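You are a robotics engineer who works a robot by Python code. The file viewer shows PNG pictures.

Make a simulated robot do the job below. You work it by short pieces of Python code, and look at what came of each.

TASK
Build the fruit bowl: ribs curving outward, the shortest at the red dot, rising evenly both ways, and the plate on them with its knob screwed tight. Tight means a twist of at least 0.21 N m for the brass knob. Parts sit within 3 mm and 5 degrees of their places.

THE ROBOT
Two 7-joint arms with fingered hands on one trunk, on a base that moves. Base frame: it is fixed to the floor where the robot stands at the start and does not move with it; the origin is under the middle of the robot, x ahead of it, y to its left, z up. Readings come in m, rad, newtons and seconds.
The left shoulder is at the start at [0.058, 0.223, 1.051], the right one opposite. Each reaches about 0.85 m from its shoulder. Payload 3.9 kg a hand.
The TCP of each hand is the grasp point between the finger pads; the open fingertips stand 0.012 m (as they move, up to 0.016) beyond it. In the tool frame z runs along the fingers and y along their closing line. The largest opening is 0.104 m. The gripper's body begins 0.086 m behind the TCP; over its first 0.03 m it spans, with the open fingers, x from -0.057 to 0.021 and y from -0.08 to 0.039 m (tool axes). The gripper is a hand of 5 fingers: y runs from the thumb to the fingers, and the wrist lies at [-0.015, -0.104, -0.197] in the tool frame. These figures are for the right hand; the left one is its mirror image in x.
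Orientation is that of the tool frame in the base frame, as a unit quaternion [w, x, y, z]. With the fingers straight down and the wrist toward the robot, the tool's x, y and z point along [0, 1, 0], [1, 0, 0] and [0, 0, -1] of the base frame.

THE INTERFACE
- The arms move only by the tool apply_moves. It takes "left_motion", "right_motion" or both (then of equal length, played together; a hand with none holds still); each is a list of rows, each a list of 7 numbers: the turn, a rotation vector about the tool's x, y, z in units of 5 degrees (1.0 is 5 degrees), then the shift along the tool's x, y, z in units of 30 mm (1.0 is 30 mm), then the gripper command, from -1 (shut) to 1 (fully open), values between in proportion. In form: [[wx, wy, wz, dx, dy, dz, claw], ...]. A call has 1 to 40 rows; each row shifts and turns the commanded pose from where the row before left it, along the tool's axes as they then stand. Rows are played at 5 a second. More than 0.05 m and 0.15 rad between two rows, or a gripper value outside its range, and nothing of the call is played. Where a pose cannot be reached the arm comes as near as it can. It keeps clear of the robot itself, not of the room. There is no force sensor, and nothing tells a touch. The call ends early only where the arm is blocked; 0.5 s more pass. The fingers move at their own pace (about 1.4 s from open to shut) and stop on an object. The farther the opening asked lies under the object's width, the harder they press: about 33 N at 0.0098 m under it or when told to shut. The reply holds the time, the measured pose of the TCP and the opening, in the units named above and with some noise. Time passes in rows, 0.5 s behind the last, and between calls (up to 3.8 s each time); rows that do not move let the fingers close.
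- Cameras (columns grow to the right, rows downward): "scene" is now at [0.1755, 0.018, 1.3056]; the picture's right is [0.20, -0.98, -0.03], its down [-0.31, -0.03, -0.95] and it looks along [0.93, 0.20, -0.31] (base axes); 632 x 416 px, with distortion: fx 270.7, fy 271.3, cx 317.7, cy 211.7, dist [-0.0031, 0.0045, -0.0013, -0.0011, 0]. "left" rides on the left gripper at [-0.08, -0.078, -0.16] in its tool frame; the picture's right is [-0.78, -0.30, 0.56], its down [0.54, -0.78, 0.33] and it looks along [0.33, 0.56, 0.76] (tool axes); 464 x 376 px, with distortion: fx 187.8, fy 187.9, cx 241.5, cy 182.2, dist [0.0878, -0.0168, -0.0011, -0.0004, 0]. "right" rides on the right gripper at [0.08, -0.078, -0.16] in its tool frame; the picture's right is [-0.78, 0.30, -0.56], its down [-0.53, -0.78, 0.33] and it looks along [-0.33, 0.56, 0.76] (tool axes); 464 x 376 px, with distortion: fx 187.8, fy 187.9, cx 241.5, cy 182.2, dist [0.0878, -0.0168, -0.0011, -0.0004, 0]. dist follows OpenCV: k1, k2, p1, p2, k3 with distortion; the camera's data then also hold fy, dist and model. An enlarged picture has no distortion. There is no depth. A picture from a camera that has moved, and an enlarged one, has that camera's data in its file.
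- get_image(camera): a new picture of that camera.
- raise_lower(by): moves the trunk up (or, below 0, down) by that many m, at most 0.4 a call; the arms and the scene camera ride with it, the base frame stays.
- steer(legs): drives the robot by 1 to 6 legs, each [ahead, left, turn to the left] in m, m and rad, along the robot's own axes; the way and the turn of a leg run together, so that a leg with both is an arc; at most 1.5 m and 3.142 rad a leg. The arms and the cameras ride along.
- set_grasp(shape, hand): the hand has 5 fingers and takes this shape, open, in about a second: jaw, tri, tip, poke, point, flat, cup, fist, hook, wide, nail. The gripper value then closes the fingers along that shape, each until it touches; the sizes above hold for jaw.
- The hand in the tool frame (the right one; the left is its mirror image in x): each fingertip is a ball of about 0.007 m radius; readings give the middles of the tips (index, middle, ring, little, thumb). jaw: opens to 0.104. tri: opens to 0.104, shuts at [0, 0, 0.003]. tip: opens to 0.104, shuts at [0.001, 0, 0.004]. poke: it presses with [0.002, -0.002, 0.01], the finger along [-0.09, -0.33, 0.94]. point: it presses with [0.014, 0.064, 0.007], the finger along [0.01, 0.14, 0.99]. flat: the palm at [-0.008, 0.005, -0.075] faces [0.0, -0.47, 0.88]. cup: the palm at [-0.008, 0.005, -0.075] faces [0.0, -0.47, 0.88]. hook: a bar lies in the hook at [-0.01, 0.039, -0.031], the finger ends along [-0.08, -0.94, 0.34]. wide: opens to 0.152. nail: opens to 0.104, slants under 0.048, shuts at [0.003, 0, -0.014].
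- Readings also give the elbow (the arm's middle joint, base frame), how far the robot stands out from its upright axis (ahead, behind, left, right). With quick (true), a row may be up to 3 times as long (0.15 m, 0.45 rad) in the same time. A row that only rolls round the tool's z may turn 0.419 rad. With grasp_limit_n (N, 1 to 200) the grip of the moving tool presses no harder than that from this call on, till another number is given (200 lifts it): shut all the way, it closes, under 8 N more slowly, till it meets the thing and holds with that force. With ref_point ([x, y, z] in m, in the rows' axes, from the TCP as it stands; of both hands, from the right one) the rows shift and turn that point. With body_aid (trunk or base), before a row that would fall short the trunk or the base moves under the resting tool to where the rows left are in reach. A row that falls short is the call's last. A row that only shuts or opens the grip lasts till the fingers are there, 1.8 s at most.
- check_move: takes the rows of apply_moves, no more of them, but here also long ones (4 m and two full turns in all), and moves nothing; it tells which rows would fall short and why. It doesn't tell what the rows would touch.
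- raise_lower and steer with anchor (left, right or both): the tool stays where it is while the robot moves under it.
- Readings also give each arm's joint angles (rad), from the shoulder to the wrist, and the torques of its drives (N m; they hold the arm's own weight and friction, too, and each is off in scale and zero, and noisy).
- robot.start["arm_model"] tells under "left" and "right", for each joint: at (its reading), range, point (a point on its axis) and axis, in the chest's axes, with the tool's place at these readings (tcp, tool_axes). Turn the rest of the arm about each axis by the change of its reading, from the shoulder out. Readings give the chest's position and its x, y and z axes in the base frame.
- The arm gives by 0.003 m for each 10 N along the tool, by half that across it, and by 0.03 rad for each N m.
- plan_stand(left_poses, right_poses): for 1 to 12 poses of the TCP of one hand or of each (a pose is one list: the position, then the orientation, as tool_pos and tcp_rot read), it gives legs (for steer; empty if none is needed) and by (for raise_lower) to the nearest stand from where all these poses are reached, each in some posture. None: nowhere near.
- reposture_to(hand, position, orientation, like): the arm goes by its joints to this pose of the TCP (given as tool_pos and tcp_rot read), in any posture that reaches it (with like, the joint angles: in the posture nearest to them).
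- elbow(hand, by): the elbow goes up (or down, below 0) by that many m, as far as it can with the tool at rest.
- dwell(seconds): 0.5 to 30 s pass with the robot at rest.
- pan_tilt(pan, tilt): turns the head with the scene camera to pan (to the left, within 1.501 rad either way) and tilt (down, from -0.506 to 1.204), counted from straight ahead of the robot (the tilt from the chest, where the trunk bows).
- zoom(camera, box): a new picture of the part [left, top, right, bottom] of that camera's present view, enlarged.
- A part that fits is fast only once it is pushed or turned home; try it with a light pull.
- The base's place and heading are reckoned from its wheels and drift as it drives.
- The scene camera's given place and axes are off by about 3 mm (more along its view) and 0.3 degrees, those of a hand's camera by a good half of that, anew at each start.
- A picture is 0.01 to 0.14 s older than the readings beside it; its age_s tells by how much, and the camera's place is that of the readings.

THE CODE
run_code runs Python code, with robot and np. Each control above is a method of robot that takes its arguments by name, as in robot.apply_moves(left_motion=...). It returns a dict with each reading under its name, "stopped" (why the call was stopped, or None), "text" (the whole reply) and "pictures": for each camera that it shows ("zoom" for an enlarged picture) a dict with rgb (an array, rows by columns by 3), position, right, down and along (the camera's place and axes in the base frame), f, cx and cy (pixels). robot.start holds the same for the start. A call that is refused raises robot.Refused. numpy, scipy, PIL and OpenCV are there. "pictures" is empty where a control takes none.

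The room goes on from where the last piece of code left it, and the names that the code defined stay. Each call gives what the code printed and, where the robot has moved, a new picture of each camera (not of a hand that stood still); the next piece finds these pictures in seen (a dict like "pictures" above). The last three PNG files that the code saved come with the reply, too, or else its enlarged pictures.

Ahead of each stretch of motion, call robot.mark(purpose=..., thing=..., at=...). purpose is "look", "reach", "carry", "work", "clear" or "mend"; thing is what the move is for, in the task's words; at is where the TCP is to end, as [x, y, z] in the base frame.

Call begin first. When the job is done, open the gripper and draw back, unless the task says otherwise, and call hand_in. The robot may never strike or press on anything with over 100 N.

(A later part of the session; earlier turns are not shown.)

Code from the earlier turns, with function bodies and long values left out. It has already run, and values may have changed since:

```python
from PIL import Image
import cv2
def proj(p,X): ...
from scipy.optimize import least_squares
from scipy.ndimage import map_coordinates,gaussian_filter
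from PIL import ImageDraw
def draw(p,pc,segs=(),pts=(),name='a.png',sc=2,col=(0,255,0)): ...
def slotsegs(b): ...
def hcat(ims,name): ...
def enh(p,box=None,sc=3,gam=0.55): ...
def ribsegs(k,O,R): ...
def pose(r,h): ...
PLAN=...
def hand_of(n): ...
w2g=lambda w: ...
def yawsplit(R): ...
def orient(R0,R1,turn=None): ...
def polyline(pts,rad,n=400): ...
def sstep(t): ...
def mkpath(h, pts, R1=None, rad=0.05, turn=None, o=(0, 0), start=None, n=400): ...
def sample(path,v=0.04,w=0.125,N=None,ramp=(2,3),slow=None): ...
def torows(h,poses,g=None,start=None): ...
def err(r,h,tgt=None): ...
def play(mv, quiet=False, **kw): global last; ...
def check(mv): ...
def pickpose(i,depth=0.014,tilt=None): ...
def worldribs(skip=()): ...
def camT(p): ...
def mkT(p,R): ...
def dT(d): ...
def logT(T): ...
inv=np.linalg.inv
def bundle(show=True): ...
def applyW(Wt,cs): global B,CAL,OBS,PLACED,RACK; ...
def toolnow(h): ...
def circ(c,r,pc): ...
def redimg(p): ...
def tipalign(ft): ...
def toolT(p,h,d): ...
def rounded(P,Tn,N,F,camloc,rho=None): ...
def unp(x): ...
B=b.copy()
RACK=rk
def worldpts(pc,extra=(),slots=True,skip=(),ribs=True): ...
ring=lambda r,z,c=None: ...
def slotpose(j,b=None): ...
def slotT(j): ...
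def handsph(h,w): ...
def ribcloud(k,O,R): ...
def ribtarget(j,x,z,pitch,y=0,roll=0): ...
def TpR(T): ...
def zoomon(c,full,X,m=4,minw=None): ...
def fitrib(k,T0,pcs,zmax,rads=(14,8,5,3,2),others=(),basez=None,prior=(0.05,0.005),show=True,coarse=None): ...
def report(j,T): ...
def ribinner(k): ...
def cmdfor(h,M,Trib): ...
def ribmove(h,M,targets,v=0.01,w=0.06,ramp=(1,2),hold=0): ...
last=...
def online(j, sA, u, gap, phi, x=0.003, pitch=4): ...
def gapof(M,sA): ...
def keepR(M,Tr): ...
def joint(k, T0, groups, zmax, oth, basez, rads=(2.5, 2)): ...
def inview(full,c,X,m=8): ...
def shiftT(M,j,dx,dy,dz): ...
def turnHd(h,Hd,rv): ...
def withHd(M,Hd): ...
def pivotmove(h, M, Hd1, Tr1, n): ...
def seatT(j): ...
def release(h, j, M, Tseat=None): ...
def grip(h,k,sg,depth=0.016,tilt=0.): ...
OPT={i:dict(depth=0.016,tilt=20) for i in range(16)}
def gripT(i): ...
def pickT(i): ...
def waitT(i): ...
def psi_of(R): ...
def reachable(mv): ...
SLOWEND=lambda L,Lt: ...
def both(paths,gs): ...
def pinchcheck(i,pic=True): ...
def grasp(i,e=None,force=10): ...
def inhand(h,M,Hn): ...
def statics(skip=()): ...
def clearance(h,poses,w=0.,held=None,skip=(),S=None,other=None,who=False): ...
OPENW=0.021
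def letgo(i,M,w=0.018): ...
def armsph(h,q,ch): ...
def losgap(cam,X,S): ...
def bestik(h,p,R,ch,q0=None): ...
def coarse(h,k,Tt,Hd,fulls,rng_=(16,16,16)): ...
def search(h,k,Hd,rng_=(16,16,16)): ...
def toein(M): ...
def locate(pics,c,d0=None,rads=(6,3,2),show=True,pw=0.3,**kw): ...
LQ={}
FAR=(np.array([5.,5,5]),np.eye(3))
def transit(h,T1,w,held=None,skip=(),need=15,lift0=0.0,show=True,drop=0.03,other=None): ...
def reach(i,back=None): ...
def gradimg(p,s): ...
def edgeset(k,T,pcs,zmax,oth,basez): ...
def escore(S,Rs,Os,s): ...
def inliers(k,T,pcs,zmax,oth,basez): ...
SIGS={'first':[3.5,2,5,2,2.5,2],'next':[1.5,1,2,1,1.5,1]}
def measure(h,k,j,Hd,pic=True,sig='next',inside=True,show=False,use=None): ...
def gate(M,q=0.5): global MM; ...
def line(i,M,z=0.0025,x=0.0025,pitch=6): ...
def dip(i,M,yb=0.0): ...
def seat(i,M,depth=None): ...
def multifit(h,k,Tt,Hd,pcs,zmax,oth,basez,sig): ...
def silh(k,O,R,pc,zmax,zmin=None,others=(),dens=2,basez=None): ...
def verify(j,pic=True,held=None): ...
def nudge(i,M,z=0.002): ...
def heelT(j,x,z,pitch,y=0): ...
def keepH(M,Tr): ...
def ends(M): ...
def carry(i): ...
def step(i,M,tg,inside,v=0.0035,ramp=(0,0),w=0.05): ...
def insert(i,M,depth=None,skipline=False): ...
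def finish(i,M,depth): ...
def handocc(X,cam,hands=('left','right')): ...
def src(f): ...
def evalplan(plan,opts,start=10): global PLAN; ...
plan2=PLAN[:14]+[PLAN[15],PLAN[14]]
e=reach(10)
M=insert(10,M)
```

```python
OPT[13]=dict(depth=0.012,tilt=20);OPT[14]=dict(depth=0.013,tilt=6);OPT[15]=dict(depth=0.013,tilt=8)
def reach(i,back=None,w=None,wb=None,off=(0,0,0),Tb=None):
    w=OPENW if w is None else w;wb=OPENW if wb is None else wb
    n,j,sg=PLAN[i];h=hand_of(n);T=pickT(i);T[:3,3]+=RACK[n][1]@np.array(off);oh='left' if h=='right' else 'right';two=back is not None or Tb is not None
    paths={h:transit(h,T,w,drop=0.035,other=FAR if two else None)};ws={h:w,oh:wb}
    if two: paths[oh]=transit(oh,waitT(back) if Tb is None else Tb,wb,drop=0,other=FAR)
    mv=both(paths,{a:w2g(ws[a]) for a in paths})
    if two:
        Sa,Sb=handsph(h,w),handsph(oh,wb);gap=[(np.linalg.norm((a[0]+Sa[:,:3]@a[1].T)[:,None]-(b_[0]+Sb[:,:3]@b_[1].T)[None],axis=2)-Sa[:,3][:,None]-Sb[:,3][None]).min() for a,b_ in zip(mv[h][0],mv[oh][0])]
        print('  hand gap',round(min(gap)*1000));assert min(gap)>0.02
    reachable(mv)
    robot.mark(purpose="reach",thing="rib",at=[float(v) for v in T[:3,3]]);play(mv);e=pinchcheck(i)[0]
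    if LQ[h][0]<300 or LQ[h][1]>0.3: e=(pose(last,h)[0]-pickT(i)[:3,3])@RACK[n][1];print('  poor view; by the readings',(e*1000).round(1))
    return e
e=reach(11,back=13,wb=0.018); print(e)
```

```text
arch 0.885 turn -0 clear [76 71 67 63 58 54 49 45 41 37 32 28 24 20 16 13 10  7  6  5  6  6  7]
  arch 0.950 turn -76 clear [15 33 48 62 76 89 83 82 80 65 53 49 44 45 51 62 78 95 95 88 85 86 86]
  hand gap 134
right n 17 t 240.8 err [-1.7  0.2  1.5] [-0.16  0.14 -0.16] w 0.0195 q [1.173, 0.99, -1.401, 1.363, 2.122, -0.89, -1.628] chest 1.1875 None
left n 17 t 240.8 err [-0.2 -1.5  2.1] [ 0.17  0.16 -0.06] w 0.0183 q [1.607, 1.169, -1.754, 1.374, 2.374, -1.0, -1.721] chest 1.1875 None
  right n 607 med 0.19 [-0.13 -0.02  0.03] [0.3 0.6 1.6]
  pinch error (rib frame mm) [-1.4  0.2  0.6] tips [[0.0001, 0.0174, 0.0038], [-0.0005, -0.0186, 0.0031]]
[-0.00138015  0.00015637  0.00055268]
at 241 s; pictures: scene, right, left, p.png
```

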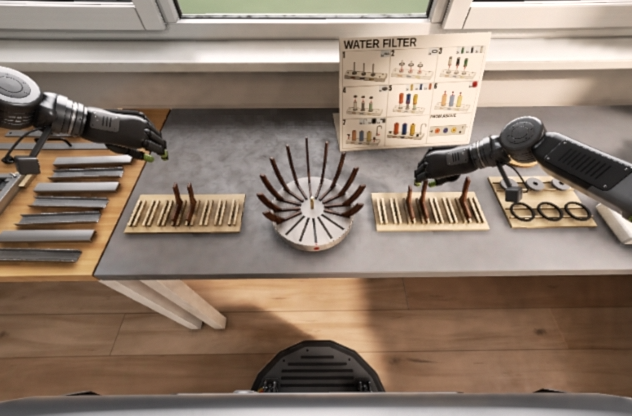

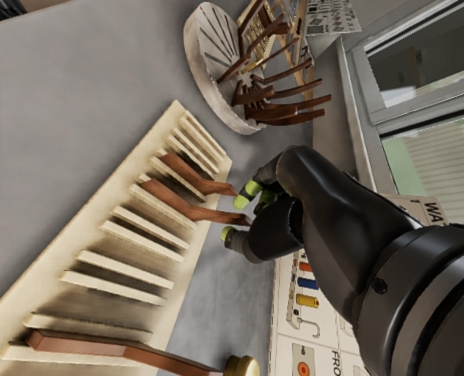

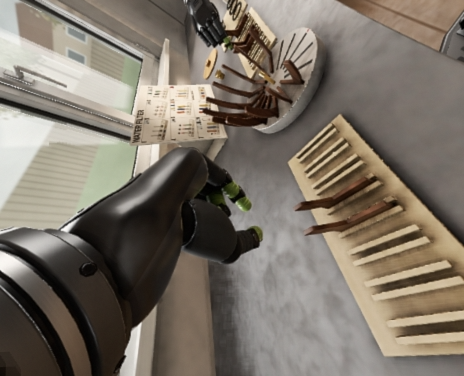

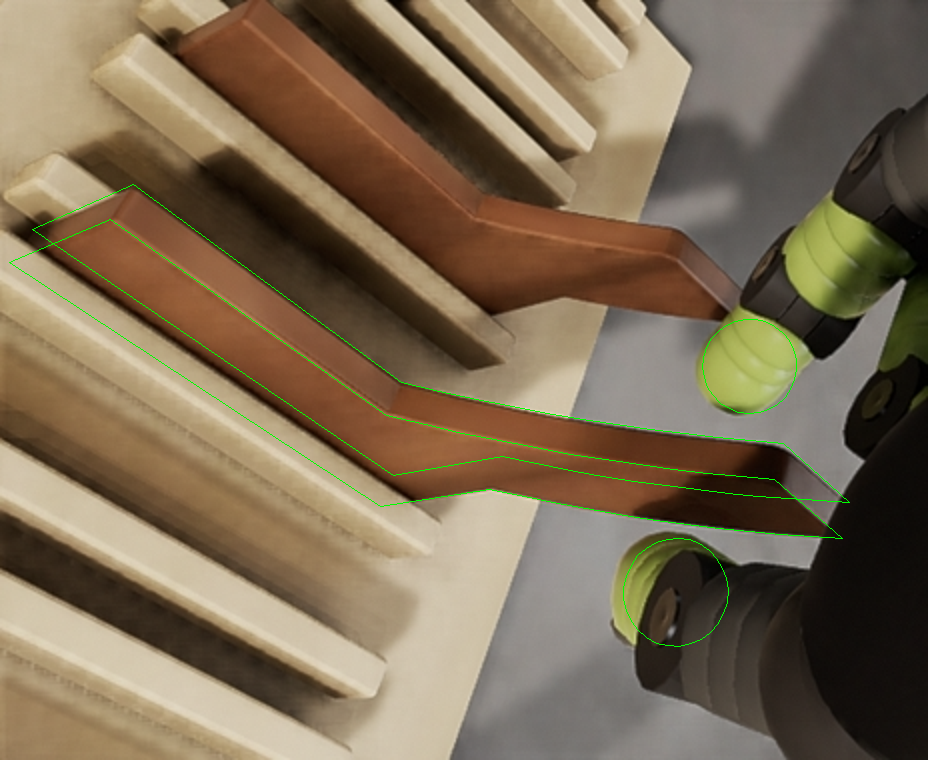

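```python
grasp(11,e); M=carry(11); print(ends(M))
```

```text
right n 2 t 242.5 err [0.  0.9 2.4] [-0.16  0.14 -0.16] w 0.0025 q [1.173, 0.988, -1.401, 1.358, 2.124, -0.894, -1.632] chest 1.1875 None
  tips [-0.0002, 0.0074, 0.0043] [0.0006, -0.0081, 0.0033]
  arch 0.966 turn -130 clear [17 27 30 29 31 38 47 54 62 57 39 28 26 25 24 23 24 26 29 33 25 23 12]
right n 25 t 248.6 err [-0.   0.9 -1.1] [-0.2   0.12  0.2 ] w 0.0014 q [1.595, 0.166, -1.962, 1.833, 1.098, -1.869, 2.353] chest 1.1894 None
  tips [-0.0002, 0.0074, 0.0043] [0.0015, -0.0081, 0.0037]
  starts [0.7, 0.71, 0.7, 0.71, 0.71]
  joint 231/0.20 116/0.25 | 53/0.67 119/0.21 | 147/0.15 27/0.14 | 81/0.22 27/0.16 | 416/0.16 135/0.16 | 190/0.12 135/0.15
  toe x -2.19 y 3.52 z 13.78 | heel x -2.37 y 2.08 z 9.08 | yaw -1.21 toe-down -3.96 roll 1.68
  quality 0.72 tool-cmd [ 0.2  2.  -2.2] [-0.24  0.17  0.28]
  in hand: turn [-1.28 -2.38  1.73] pinch [79.6 -1.5 59.4] nominal [78.7  0.  60.3]
(array([-0.00219034,  0.00352293,  0.01377983]), array([-0.0023683 ,  0.00208496,  0.00907871]))
at 249 s; pictures: scene, right, m.png
```

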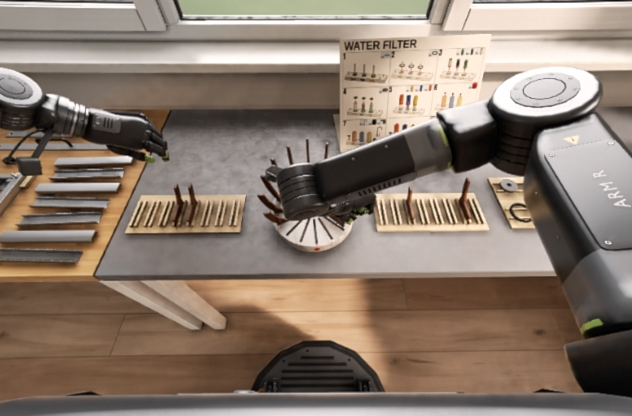

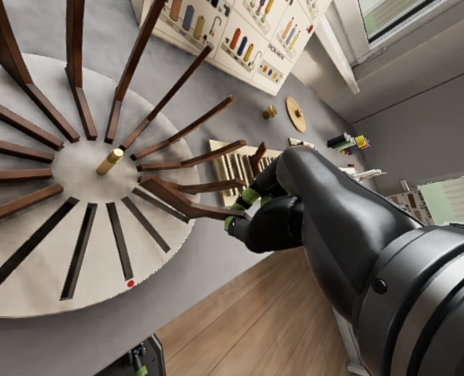

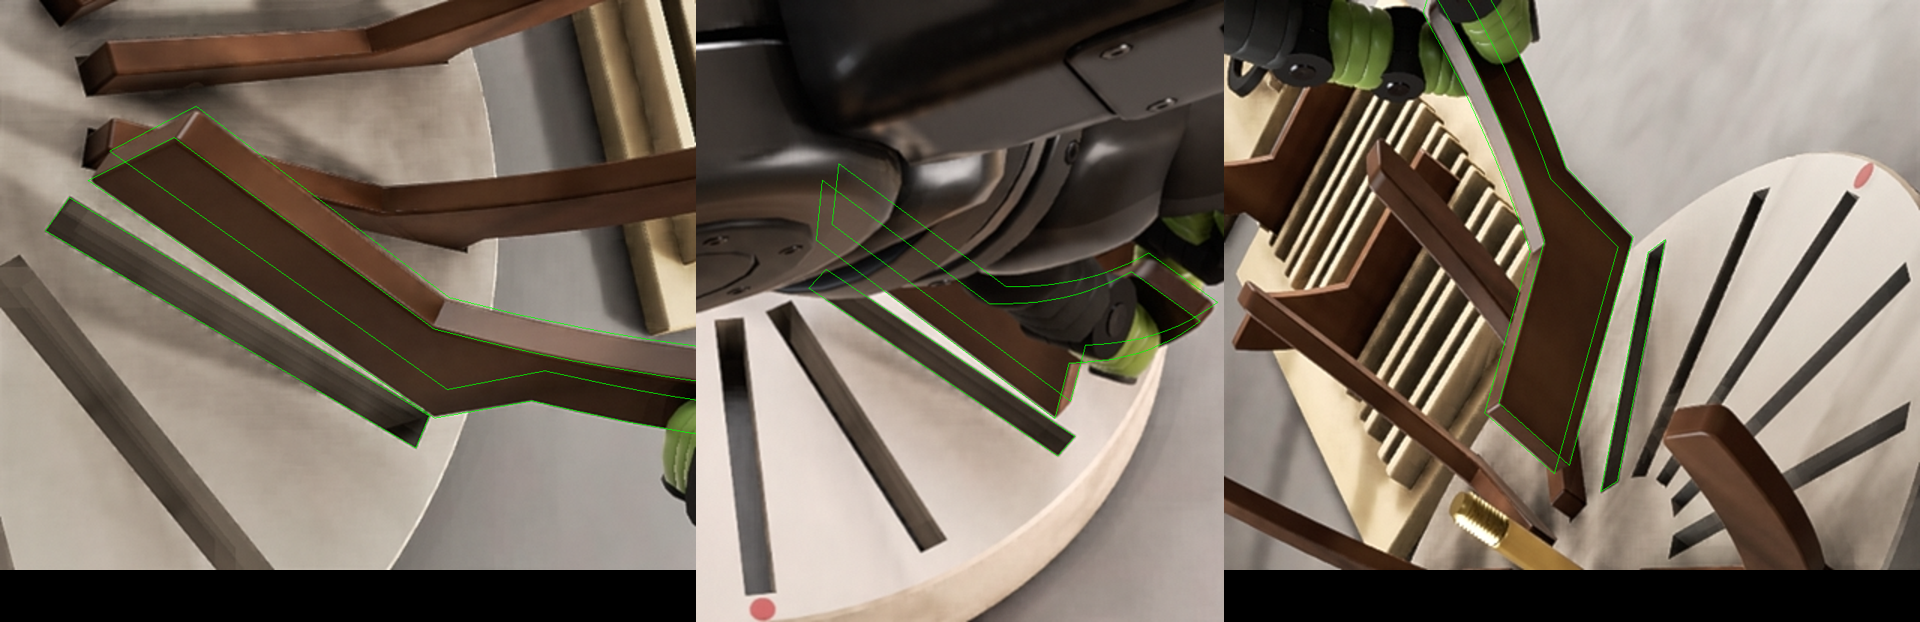

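```python
M=insert(11,M); print(ends(M))
```

```text
clear [19 18 17]
right n 3 t 249.5 err [0.9 0.3 0.2] [-0.15  0.15 -0.21] w 0.0009 q [1.588, 0.201, -1.976, 1.866, 1.068, -1.813, 2.363] chest 1.1927 None
  starts [0.63, 0.63, 0.63, 0.62, 0.56]
  joint 220/0.20 117/0.24 | 47/0.42 118/0.33 | 136/0.16 12/0.27 | 60/0.24 11/0.42 | 414/0.15 132/0.14 | 187/0.12 134/0.22
  toe x -0.61 y -0.99 z 10.18 | heel x -0.95 y 0.23 z 3.50 | yaw 1.03 toe-down -5.64 roll -0.28
  quality 0.66 tool-cmd [-0.1  1.1 -1.4] [-0.44  0.07 -0.15]
  in hand: turn [-1.1  -2.6   0.15] pinch [79.2 -1.6 59.5] nominal [78.7  0.  60.3]
  clear [15 14 13 14 14]
right n 5 t 250.8 err [-0.1  2.6  0.6] [-0.15  0.15 -0.21] w 0.0009 q [1.576, 0.199, -1.983, 1.862, 1.056, -1.81, 2.368] chest 1.1927 None
  starts [0.63, 0.62, 0.63, 0.63, 0.61]
  joint 211/0.22 112/0.23 | 28/0.63 112/0.33 | 121/0.15 6/0.91 | 46/0.29 6/0.95 | 401/0.13 111/0.11 | 165/0.14 108/0.21
  toe x 0.16 y -1.35 z 4.23 | heel x -0.21 y -0.36 z -2.75 | yaw 0.84 toe-down -5.89 roll -0.37
  quality 0.65 tool-cmd [0.9 2.3 0.1] [-0.18  0.13 -0.13]
  in hand: turn [-1.2  -2.46  0.39] pinch [79.1 -1.8 59.8] nominal [78.7  0.  60.3]
  clear [12 11  9  8  6]
right n 5 t 252.2 err [1.1 0.4 1.3] [ 0.08 -0.21 -0.2 ] w 0.0009 q [1.543, 0.133, -1.997, 1.74, 1.096, -1.836, 2.302] chest 1.1927 None
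  starts [0.73, 0.73, 0.73, 0.73, 0.73]
  joint 228/0.18 75/0.09 | 29/0.67 75/0.35 | 383/0.15 77/0.11 | 155/0.13 77/0.16
  toe x 0.62 y -0.29 z -17.32 | heel x 0.61 y 0.05 z -17.87 | yaw 0.29 toe-down -0.46 roll -1.06
  quality 0.75 tool-cmd [0.8 1.4 1. ] [ 0.05 -0.18 -0.13]
  in hand: turn [-0.19 -2.52 -0.42] pinch [78.9 -2.3 60.1] nominal [78.7  0.  60.3]
  clear [ 2  2  4  5 13]
right n 5 t 254.7 err [-0.2 -1.2  0.5] [-0.12 -0.24  0.08] w 0.0155 q [1.597, 0.159, -1.944, 1.789, 1.138, -1.883, 2.283] chest 1.1927 None
  joint 158/0.11 73/0.10 | 417/0.14 117/0.08 | 228/0.12 113/0.07
  toe x -0.03 y -0.40 z -18.20 | heel x -0.04 y 0.16 z -18.26 | yaw 0.48 toe-down -0.05 roll -0.19
DONE 11
(array([ 0.00061534, -0.00029109, -0.01732258]), array([ 6.12263804e-04,  5.16377671e-05, -1.78716828e-02]))
at 255 s; pictures: scene, right, m.png, v.png
```

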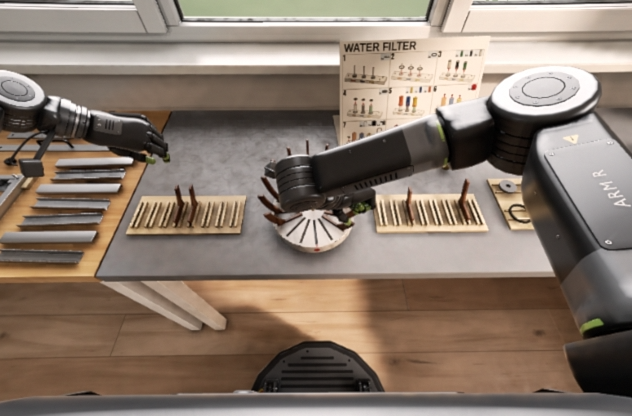

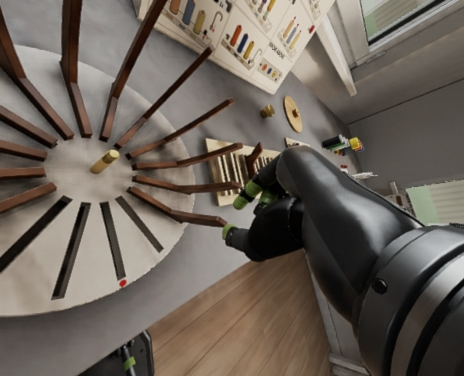

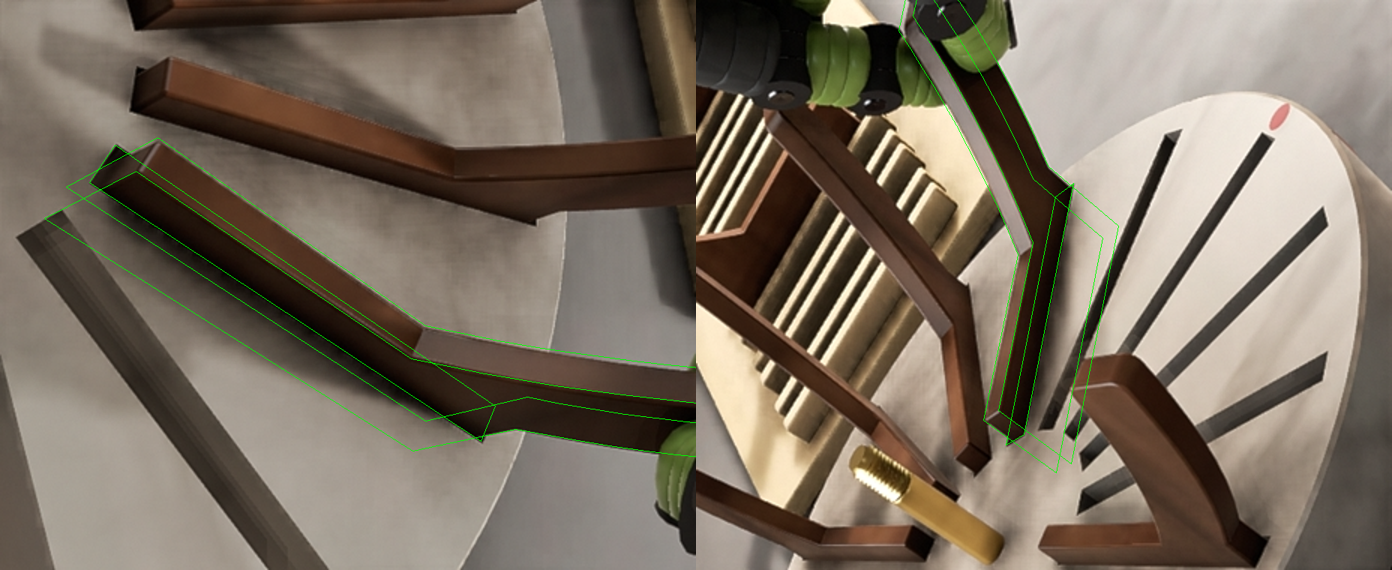

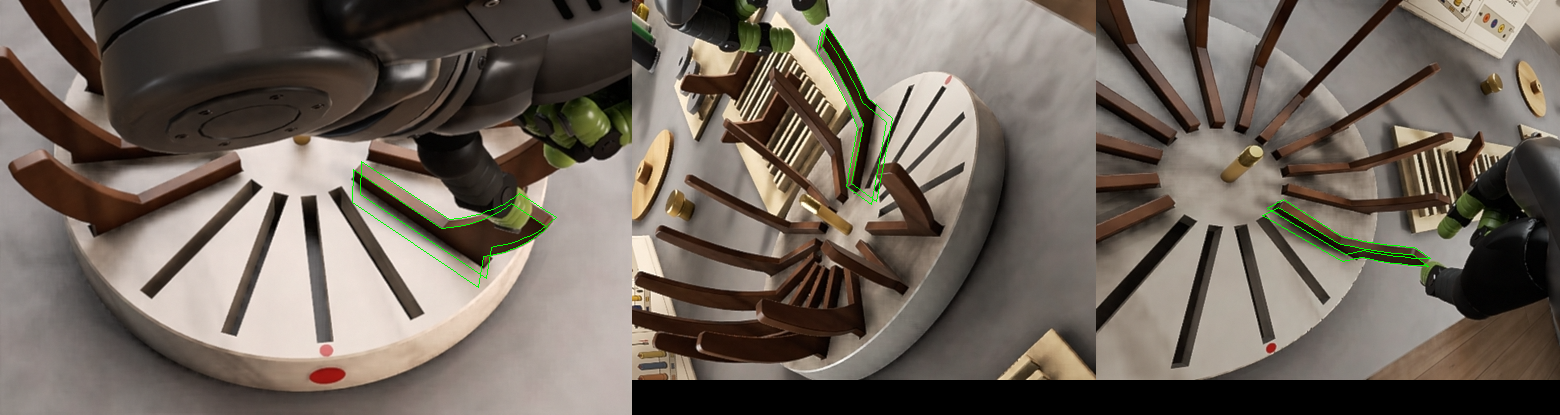

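```python
S7={'full':robot.get_image(camera='right')['pictures']['right'],'K':robot.zoom(camera='right',box=[245,86,307,136])['pictures']['zoom'],'X':robot.zoom(camera='right',box=[0,60,330,330])['pictures']['zoom']}
e=reach(12); print(e)
```

```text
arch 0.905 turn -53 clear [15 18 17 23 26 29 36 44 55 68 64 64 63 61 63 69 56 44 33 23 14  8  7]
right n 14 t 257.8 err [1.4 0.9 1.8] [0.01 0.04 0.26] w 0.0175 q [1.574, 0.764, -2.051, 1.531, 0.942, -1.527, 2.649] chest 1.1925 None
  right n 43 med 0.26 [-0.15 -0.01  0.05] [-0.6  3.   0.4]
  pinch error (rib frame mm) [0.1 1.1 0.7] tips [[0.0002, 0.0164, 0.0048], [-0.0002, -0.0175, 0.0022]]
  poor view; by the readings [1.1 1.2 1.8]
[0.00108123 0.00122523 0.00179299]
at 258 s; pictures: scene, right, p.png
```

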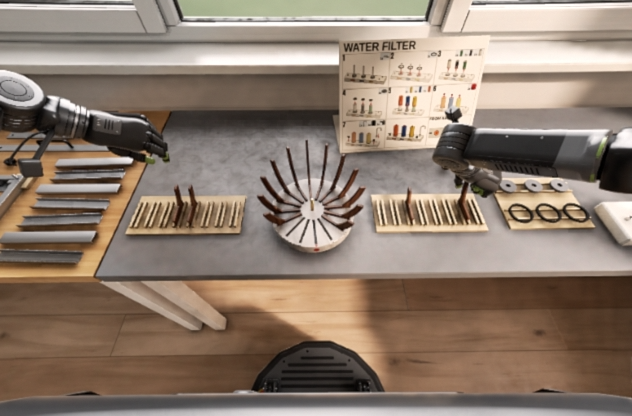

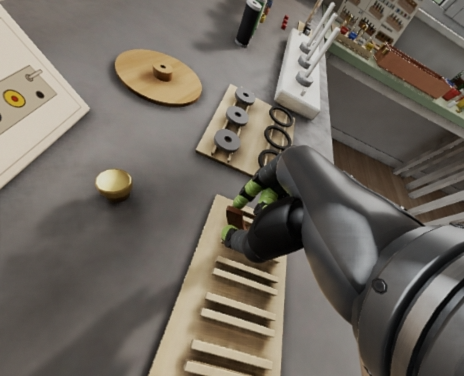

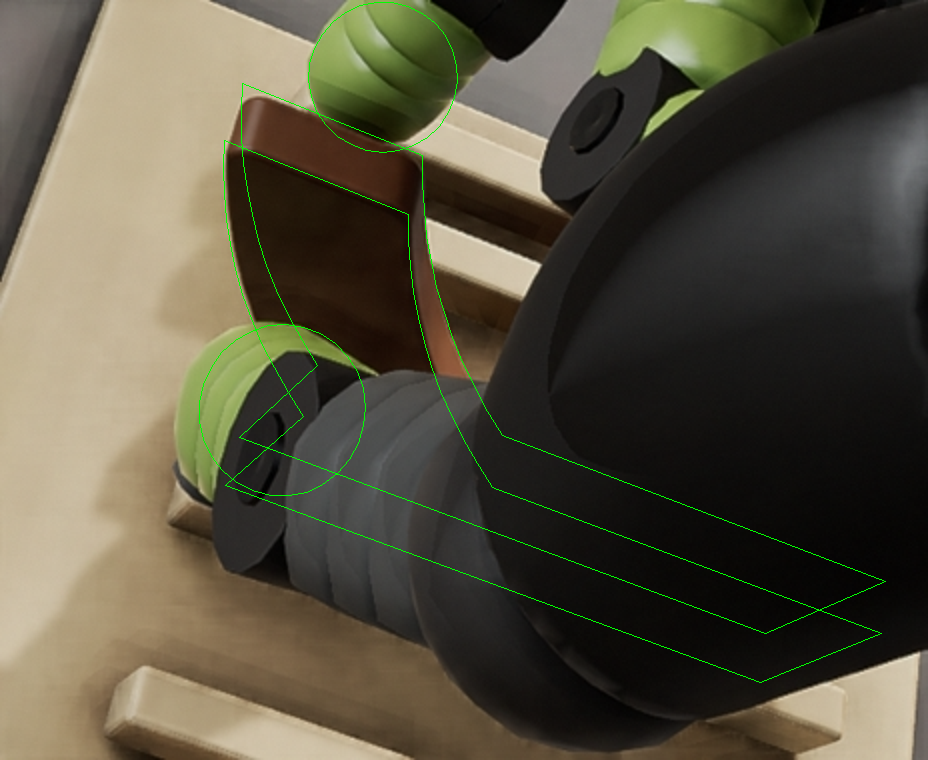

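```python
S8={'full':robot.get_image(camera='right')['pictures']['right'],'K':robot.zoom(camera='right',box=[83,160,145,210])['pictures']['zoom'],'P':robot.zoom(camera='right',box=[108,36,208,117])['pictures']['zoom']}
grasp(12,e); M=carry(12); print(ends(M))
```

```text
right n 1 t 258.9 err [1.4 1.1 1.9] [-0.08  0.03  0.01] w 0.0001 q [1.574, 0.764, -2.053, 1.531, 0.942, -1.527, 2.649] chest 1.1925 None
  tips [0.0018, 0.0021, 0.0041] [-0.0002, -0.0132, 0.0037]
  arch 0.966 turn 141 clear [102 117 132 138 130 112  92  77  69  71  82  67  48  28  23  25  27  34
  57  54  36  23  14]
right n 28 t 265.2 err [-0.8  1.5 -0.9] [-0.33 -0.08  0.07] w 0.0001 q [1.66, 0.293, -2.056, 1.909, 0.716, -0.625, 1.346] chest 1.1918 None
  tips [0.0028, 0.002, 0.0044] [0.0013, -0.0123, 0.0023]
  starts [0.56, 0.21, 0.56, 0.56, 0.32]
  joint 103/0.10 8/0.67 | 30/0.66 9/0.38 | 126/0.10 3/1.09 | 92/0.20 3/1.23 | 320/0.16 99/0.23 | 75/0.20 97/0.25
  toe x 1.85 y -6.61 z 13.30 | heel x 1.55 y -2.94 z 8.00 | yaw 3.10 toe-down -4.47 roll -3.16
  quality 0.56 tool-cmd [ 0.   0.9 -1. ] [-0.07  0.09  0.06]
  in hand: turn [-2.64  2.55 -3.54] pinch [77.  -1.7 61.6] nominal [78.7  0.  60.3]
(array([ 0.00185446, -0.00660757,  0.01329764]), array([ 0.00154873, -0.00293896,  0.00800403]))
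at 265 s; pictures: scene, right, m.png
```

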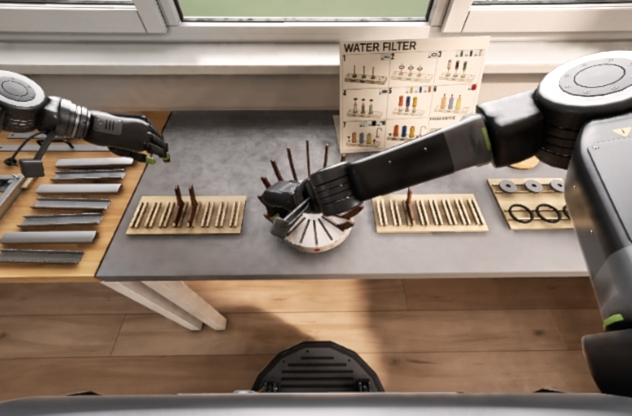

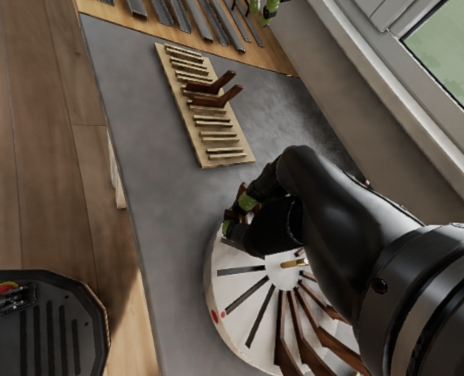

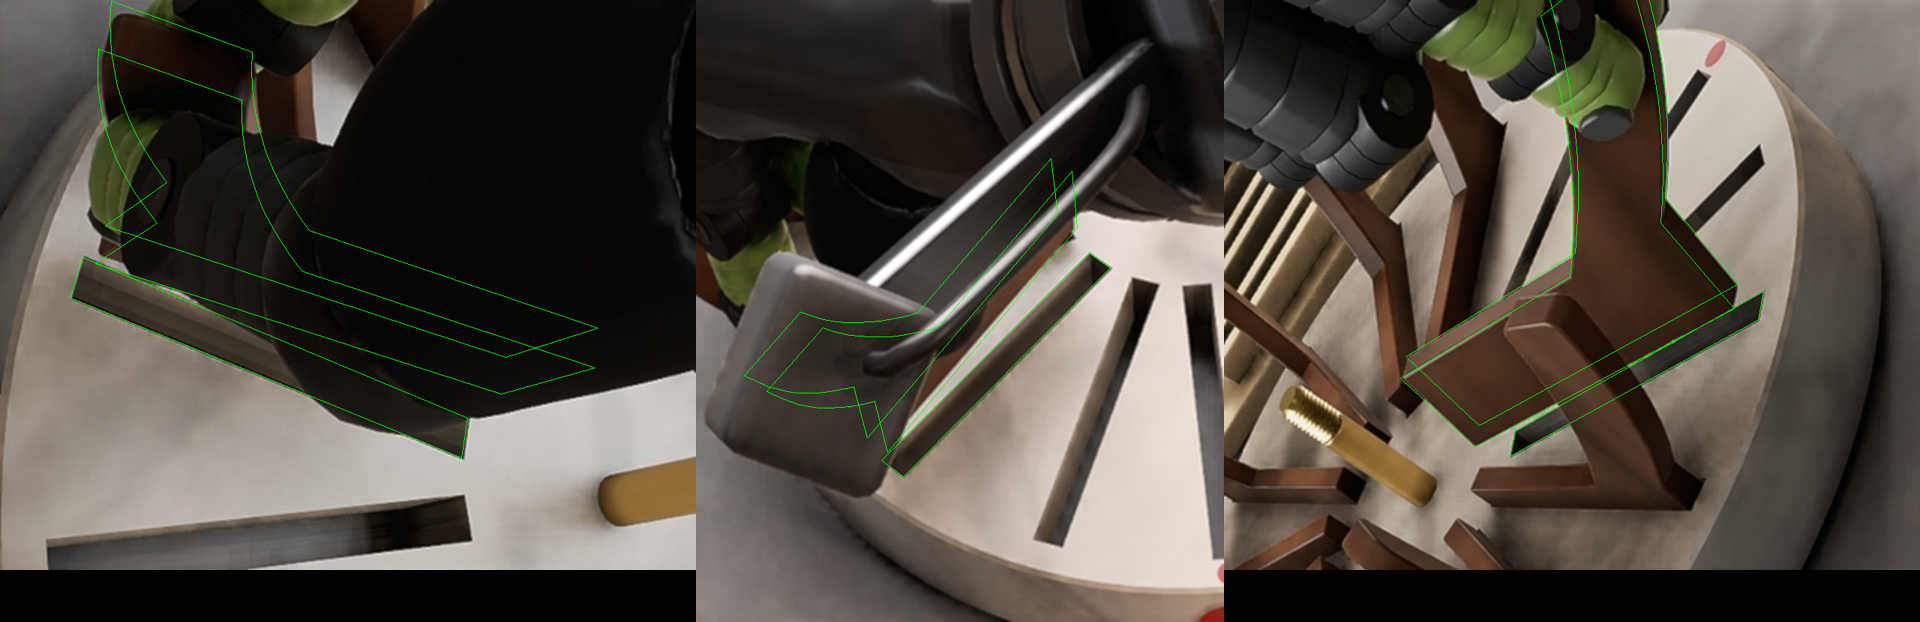

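```python
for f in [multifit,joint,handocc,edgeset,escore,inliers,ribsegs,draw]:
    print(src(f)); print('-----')
print(SIGS)
k=2;T=M['T']
for a,(p,pc) in enumerate(M['pcs'][1::2]):
    im=draw(p,pc,ribsegs(k,T[:3,3],T[:3,:3]),name=None,sc=2);im2=Image.fromarray(enh(p['rgb']) if False else (255*(p['rgb']/255.)**0.55).astype(np.uint8)).resize(im.size)
    hcat([im2,im],f'q{a}.png')
```

```text
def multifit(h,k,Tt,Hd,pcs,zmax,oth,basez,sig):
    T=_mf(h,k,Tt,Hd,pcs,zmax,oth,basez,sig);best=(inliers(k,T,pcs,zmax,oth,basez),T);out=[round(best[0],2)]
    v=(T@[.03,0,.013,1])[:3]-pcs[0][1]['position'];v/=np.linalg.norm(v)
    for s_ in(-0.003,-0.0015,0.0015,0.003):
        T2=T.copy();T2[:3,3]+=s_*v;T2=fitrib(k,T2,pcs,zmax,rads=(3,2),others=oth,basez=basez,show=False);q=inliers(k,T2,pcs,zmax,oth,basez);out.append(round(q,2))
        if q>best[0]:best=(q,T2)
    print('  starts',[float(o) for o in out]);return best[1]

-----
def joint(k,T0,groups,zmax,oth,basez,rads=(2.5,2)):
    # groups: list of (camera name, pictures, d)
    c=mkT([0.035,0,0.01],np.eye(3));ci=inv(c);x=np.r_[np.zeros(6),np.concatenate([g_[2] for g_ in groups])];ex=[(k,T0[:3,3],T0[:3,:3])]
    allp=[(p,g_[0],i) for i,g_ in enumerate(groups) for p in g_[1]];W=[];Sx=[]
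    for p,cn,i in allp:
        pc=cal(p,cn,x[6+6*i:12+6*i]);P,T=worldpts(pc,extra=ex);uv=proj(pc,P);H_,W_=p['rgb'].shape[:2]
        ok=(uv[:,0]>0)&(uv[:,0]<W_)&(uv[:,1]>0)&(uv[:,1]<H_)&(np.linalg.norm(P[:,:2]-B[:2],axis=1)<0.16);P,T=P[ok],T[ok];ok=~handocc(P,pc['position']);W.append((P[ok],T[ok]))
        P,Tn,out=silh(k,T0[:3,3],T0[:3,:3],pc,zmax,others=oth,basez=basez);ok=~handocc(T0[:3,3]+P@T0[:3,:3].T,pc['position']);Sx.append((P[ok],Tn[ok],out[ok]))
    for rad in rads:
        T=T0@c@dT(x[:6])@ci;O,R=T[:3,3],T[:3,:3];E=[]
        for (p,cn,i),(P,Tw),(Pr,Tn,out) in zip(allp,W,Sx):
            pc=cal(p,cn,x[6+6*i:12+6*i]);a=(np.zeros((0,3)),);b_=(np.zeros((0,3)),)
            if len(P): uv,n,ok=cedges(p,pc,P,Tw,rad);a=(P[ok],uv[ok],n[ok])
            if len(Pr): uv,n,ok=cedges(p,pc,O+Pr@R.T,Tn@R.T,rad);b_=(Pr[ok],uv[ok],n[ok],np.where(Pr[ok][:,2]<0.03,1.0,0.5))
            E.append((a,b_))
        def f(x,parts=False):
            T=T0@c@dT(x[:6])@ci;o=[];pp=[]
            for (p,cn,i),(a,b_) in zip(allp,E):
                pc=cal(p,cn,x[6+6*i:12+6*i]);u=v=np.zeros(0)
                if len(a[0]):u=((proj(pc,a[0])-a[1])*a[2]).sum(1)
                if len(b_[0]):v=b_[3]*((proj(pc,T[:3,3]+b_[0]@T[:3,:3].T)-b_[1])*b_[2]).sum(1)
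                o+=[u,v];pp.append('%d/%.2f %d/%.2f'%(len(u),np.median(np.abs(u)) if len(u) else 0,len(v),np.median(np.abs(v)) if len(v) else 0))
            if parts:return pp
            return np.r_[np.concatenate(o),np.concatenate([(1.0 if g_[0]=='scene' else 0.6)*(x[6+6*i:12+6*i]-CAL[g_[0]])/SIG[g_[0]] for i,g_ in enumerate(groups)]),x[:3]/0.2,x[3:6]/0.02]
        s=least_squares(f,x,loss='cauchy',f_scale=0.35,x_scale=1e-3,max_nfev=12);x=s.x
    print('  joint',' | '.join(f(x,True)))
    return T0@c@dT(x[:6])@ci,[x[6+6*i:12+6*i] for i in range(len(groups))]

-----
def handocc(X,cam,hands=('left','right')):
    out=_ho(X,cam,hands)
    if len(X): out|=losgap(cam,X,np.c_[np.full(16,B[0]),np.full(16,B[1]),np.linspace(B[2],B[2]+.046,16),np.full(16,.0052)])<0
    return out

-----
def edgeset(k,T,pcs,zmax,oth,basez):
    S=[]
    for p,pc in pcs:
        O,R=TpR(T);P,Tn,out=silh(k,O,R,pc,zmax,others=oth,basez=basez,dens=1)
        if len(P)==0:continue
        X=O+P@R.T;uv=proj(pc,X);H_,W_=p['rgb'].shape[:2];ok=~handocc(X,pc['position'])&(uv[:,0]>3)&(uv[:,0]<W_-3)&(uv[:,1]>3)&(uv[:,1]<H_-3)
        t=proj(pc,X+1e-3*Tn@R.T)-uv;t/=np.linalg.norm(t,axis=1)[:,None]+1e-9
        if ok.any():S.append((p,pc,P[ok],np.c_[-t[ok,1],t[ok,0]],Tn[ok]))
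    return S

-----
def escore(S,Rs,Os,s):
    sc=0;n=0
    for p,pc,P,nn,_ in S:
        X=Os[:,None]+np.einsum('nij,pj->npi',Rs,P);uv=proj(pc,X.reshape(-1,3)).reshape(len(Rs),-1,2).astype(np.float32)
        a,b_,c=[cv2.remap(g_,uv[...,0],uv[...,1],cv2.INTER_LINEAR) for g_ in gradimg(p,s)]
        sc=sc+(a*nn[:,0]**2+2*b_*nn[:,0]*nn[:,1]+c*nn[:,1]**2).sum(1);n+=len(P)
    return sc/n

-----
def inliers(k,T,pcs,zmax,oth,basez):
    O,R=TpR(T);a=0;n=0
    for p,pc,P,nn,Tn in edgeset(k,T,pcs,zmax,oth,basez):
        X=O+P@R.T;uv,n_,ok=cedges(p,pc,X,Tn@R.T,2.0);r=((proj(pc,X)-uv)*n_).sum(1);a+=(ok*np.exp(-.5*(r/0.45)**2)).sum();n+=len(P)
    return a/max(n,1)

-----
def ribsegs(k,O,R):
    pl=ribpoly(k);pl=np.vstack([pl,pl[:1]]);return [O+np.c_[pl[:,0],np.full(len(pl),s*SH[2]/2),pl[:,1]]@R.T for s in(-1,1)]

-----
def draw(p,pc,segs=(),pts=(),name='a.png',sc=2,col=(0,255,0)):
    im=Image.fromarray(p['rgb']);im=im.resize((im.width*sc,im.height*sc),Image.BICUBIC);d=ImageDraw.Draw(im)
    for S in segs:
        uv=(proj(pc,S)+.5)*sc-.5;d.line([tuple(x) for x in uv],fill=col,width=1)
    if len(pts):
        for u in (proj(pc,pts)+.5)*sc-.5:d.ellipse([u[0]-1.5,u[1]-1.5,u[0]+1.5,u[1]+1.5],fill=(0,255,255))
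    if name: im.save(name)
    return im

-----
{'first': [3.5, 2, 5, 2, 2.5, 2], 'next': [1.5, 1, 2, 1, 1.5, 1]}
at 265 s; pictures: q0.png, q2.png
```

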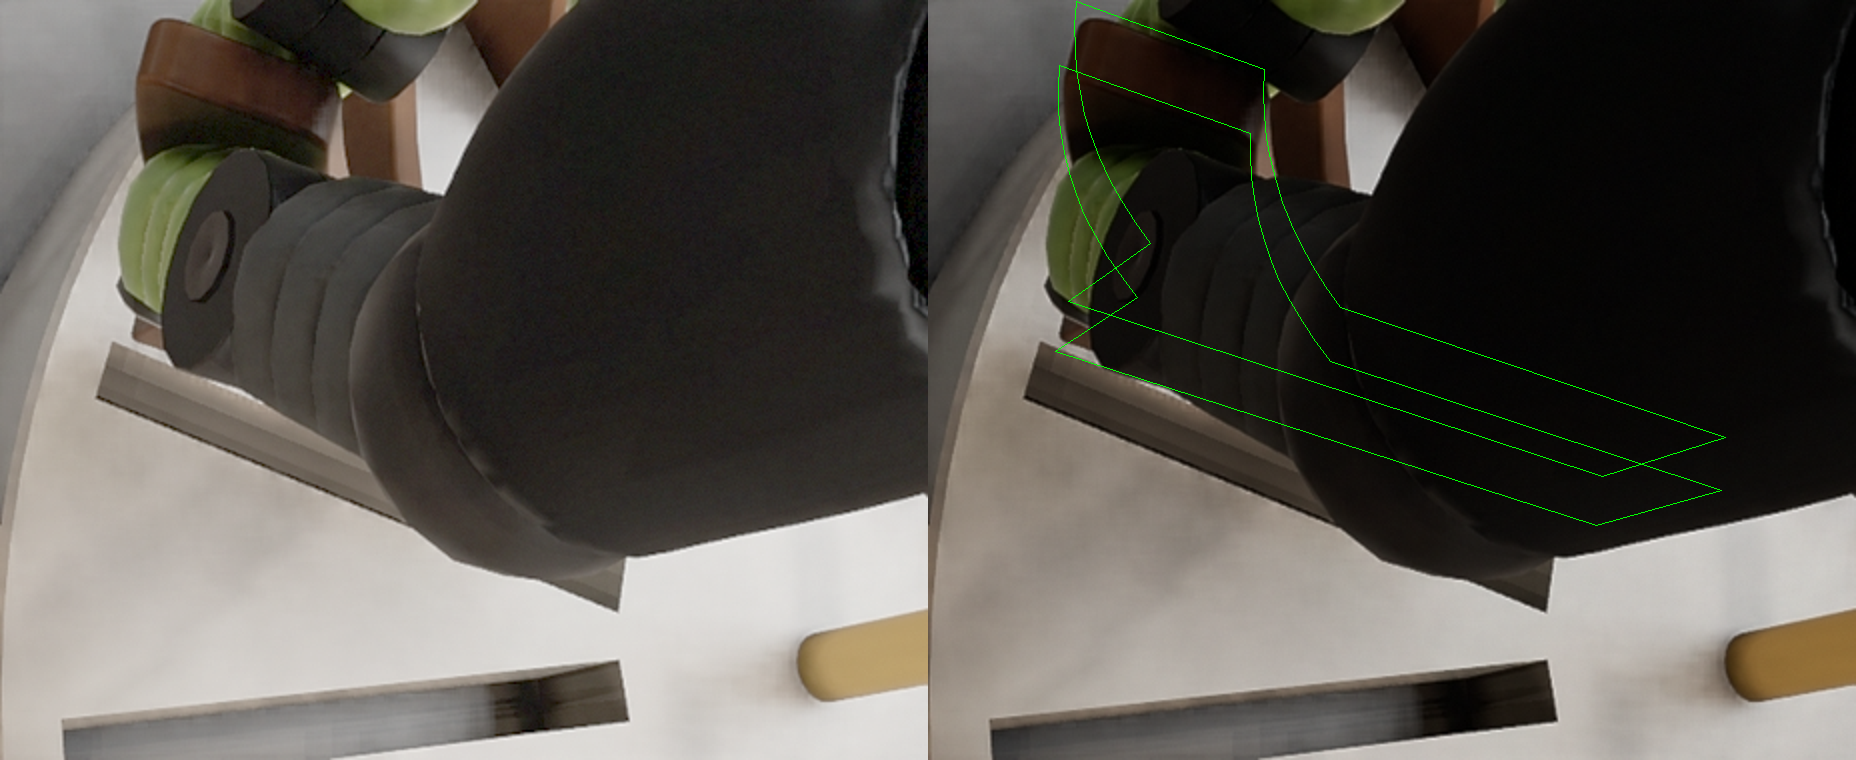

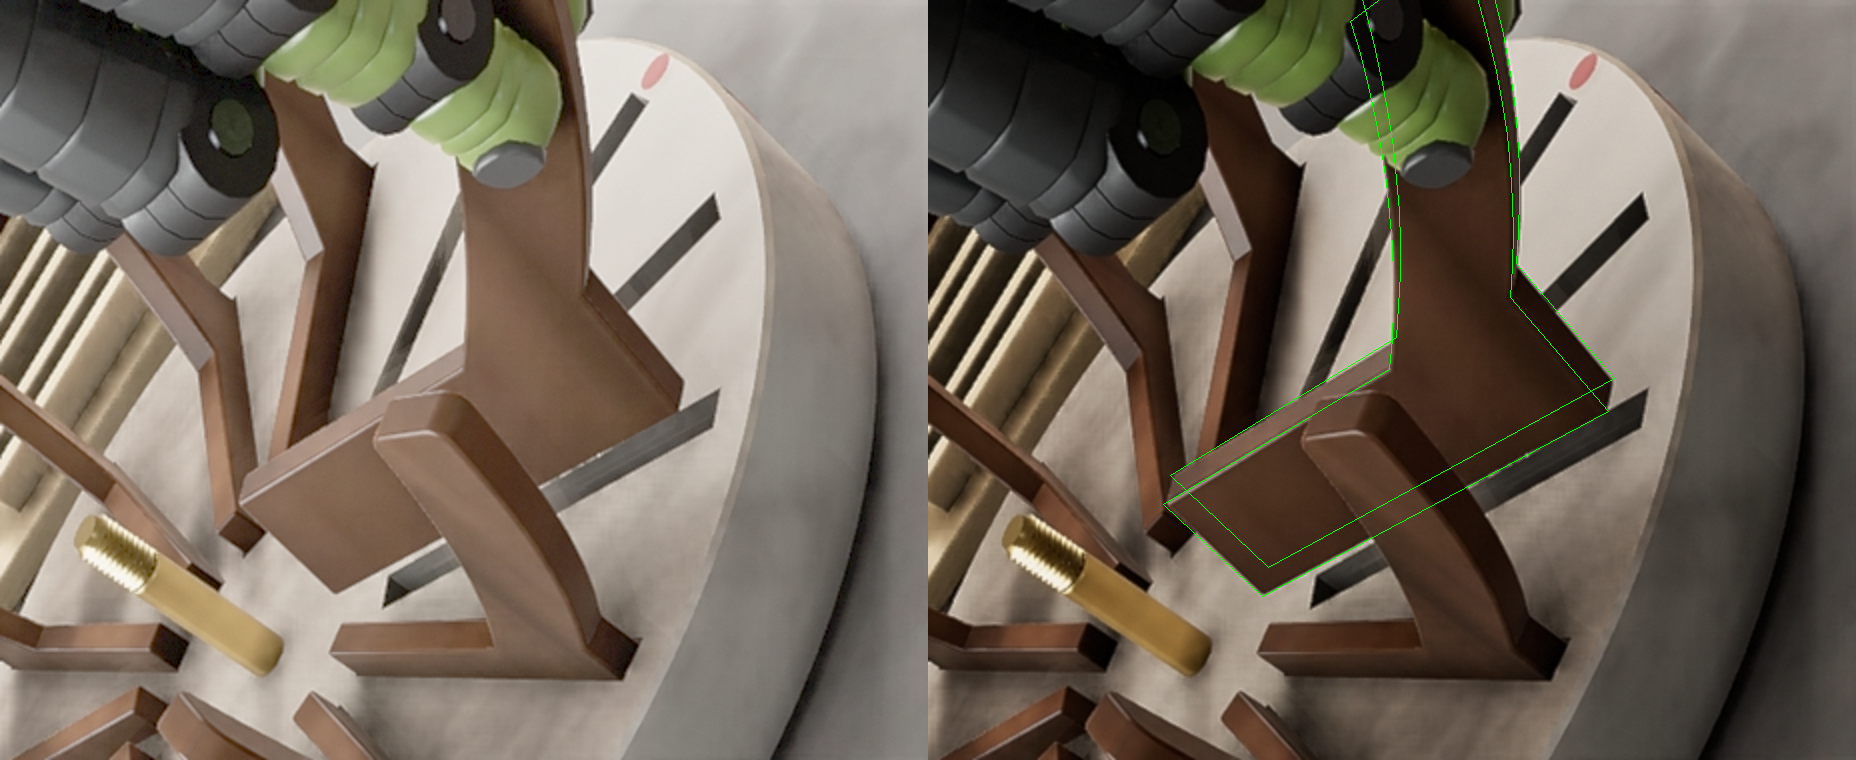

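```python
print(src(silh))
def brown(c): return (c[...,0]>1.45*c[...,2]+3)&(c[...,0]>1.28*c[...,1]+2)&(c[...,0]>14)
def bedges(p,pc,X,Tw,out,rad):
    # edge from rib brown (inside) to anything lighter and not brown (outside)
    uv=proj(pc,X);t=proj(pc,X+1e-3*Tw)-uv;t/=np.linalg.norm(t,axis=1)[:,None]+1e-9;n=np.c_[-t[:,1],t[:,0]]
    o=proj(pc,X+1e-3*out)-uv;n*=np.sign((n*o).sum(1)+1e-12)[:,None]
    if 'sm' not in p: p['sm']=gaussian_filter(p['rgb'].astype(np.float32),(0.7,0.7,0))
    s=np.arange(-rad-3,rad+3.01,0.25);Q=(uv[:,None]+s[None,:,None]*n[:,None]).astype(np.float32);H_,W_=p['rgb'].shape[:2]
    C=cv2.remap(p['sm'],Q[...,0],Q[...,1],cv2.INTER_LINEAR);lum=C[...,1]+C[...,2];g=np.gradient(lum,axis=1);m=10
    good=np.zeros(g.shape,bool);good[:,m:-m]=brown(C[:,:-2*m])&~brown(C[:,2*m:])&(lum[:,2*m:]>lum[:,:-2*m]+30)&(C[:,2*m:,1]<1.12*C[:,2*m:,0])
    peak=np.zeros(g.shape,bool);peak[:,1:-1]=(g[:,1:-1]>=g[:,:-2])&(g[:,1:-1]>g[:,2:])
    sc=np.where(good&peak,g*np.exp(-.5*(s/(rad+0.5))**2),-1);a=sc.argmax(1);ok=(sc.max(1)>1.5)&(uv[:,0]>4)&(uv[:,0]<W_-4)&(uv[:,1]>4)&(uv[:,1]<H_-4)
    return uv+s[a][:,None]*n,n,ok
def refit(M,h,k,j,inside=False,rads=(8,5,3,2),pic=True):
    T0=M['T'];c=mkT([0.035,0,0.01],np.eye(3));ci=inv(c);x=np.zeros(6);oth=[w[:3] for w in worldribs()];bz=B[2]+0.001 if inside else None;pcs=M['pcs'][1::2]
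    for rad in rads:
        T=T0@c@dT(x)@ci;O,R=TpR(T);E=[]
        for p,pc in pcs:
            P,Tn,out=silh(k,O,R,pc,1,others=oth,basez=bz)
            if len(P)==0: continue
            uv,n,ok=bedges(p,pc,O+P@R.T,Tn@R.T,out@R.T,rad);E.append((p,pc,P[ok],uv[ok],n[ok]))
        def f(x,parts=False):
            T=T0@c@dT(x)@ci;o=[((proj(pc,T[:3,3]+P@T[:3,:3].T)-uv)*n).sum(1)*np.where(P[:,2]<0.03,1,.6) if len(P) else np.zeros(0) for p,pc,P,uv,n in E]
            if parts: return ' | '.join('%d/%.2f'%(len(a),np.median(np.abs(a)) if len(a) else 0) for a in o)
            return np.r_[np.concatenate(o),x[:3]/0.1,x[3:]/0.01]
        x=least_squares(f,x,loss='cauchy',f_scale=max(rad/4,0.4),x_scale=1e-3).x
    T=T0@c@dT(x)@ci;print('  refit',f(x,True));N_=dict(M);N_['T']=T;N_['Hd']=inv(M['Tt'])@T;N_['L']=report(j,T)
    if pic:
        ims=[]
        for p,pc,P,uv,n in E:
            im=draw(p,pc,ribsegs(k,*TpR(T))+[slotsegs(B)[j%16]],name=None,sc=2);d=ImageDraw.Draw(im)
            for u in (uv+.5)*2-.5:d.ellipse([u[0]-1.5,u[1]-1.5,u[0]+1.5,u[1]+1.5],fill=(0,255,255))
            ims.append(im)
        hcat([i.crop((280,0,984,830)).resize((528,622)) if i.width>1000 else i.resize((696,570)) for i in ims],'m.png')
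    return N_
M2=refit(M,'right',2,-2);inhand('right',M2,inv(gripT(12)))
```

```text
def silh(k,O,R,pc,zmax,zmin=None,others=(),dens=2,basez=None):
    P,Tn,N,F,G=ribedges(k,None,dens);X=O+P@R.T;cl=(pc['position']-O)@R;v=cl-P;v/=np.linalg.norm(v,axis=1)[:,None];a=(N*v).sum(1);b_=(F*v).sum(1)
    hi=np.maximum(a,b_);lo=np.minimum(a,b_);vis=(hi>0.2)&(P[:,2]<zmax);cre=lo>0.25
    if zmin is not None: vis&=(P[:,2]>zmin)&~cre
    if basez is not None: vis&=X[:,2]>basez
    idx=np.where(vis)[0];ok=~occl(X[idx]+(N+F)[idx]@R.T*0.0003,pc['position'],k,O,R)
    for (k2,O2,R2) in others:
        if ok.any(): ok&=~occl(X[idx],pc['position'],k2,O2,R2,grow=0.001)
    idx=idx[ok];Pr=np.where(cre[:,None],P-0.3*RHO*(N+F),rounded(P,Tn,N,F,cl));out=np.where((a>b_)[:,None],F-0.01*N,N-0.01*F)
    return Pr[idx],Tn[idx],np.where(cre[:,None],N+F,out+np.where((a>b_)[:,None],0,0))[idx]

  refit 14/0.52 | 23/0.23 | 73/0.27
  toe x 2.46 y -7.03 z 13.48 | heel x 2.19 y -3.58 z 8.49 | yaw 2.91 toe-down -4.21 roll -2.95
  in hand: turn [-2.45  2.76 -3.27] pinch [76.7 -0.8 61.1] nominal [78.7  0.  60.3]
at 265 s; pictures: m.png
```

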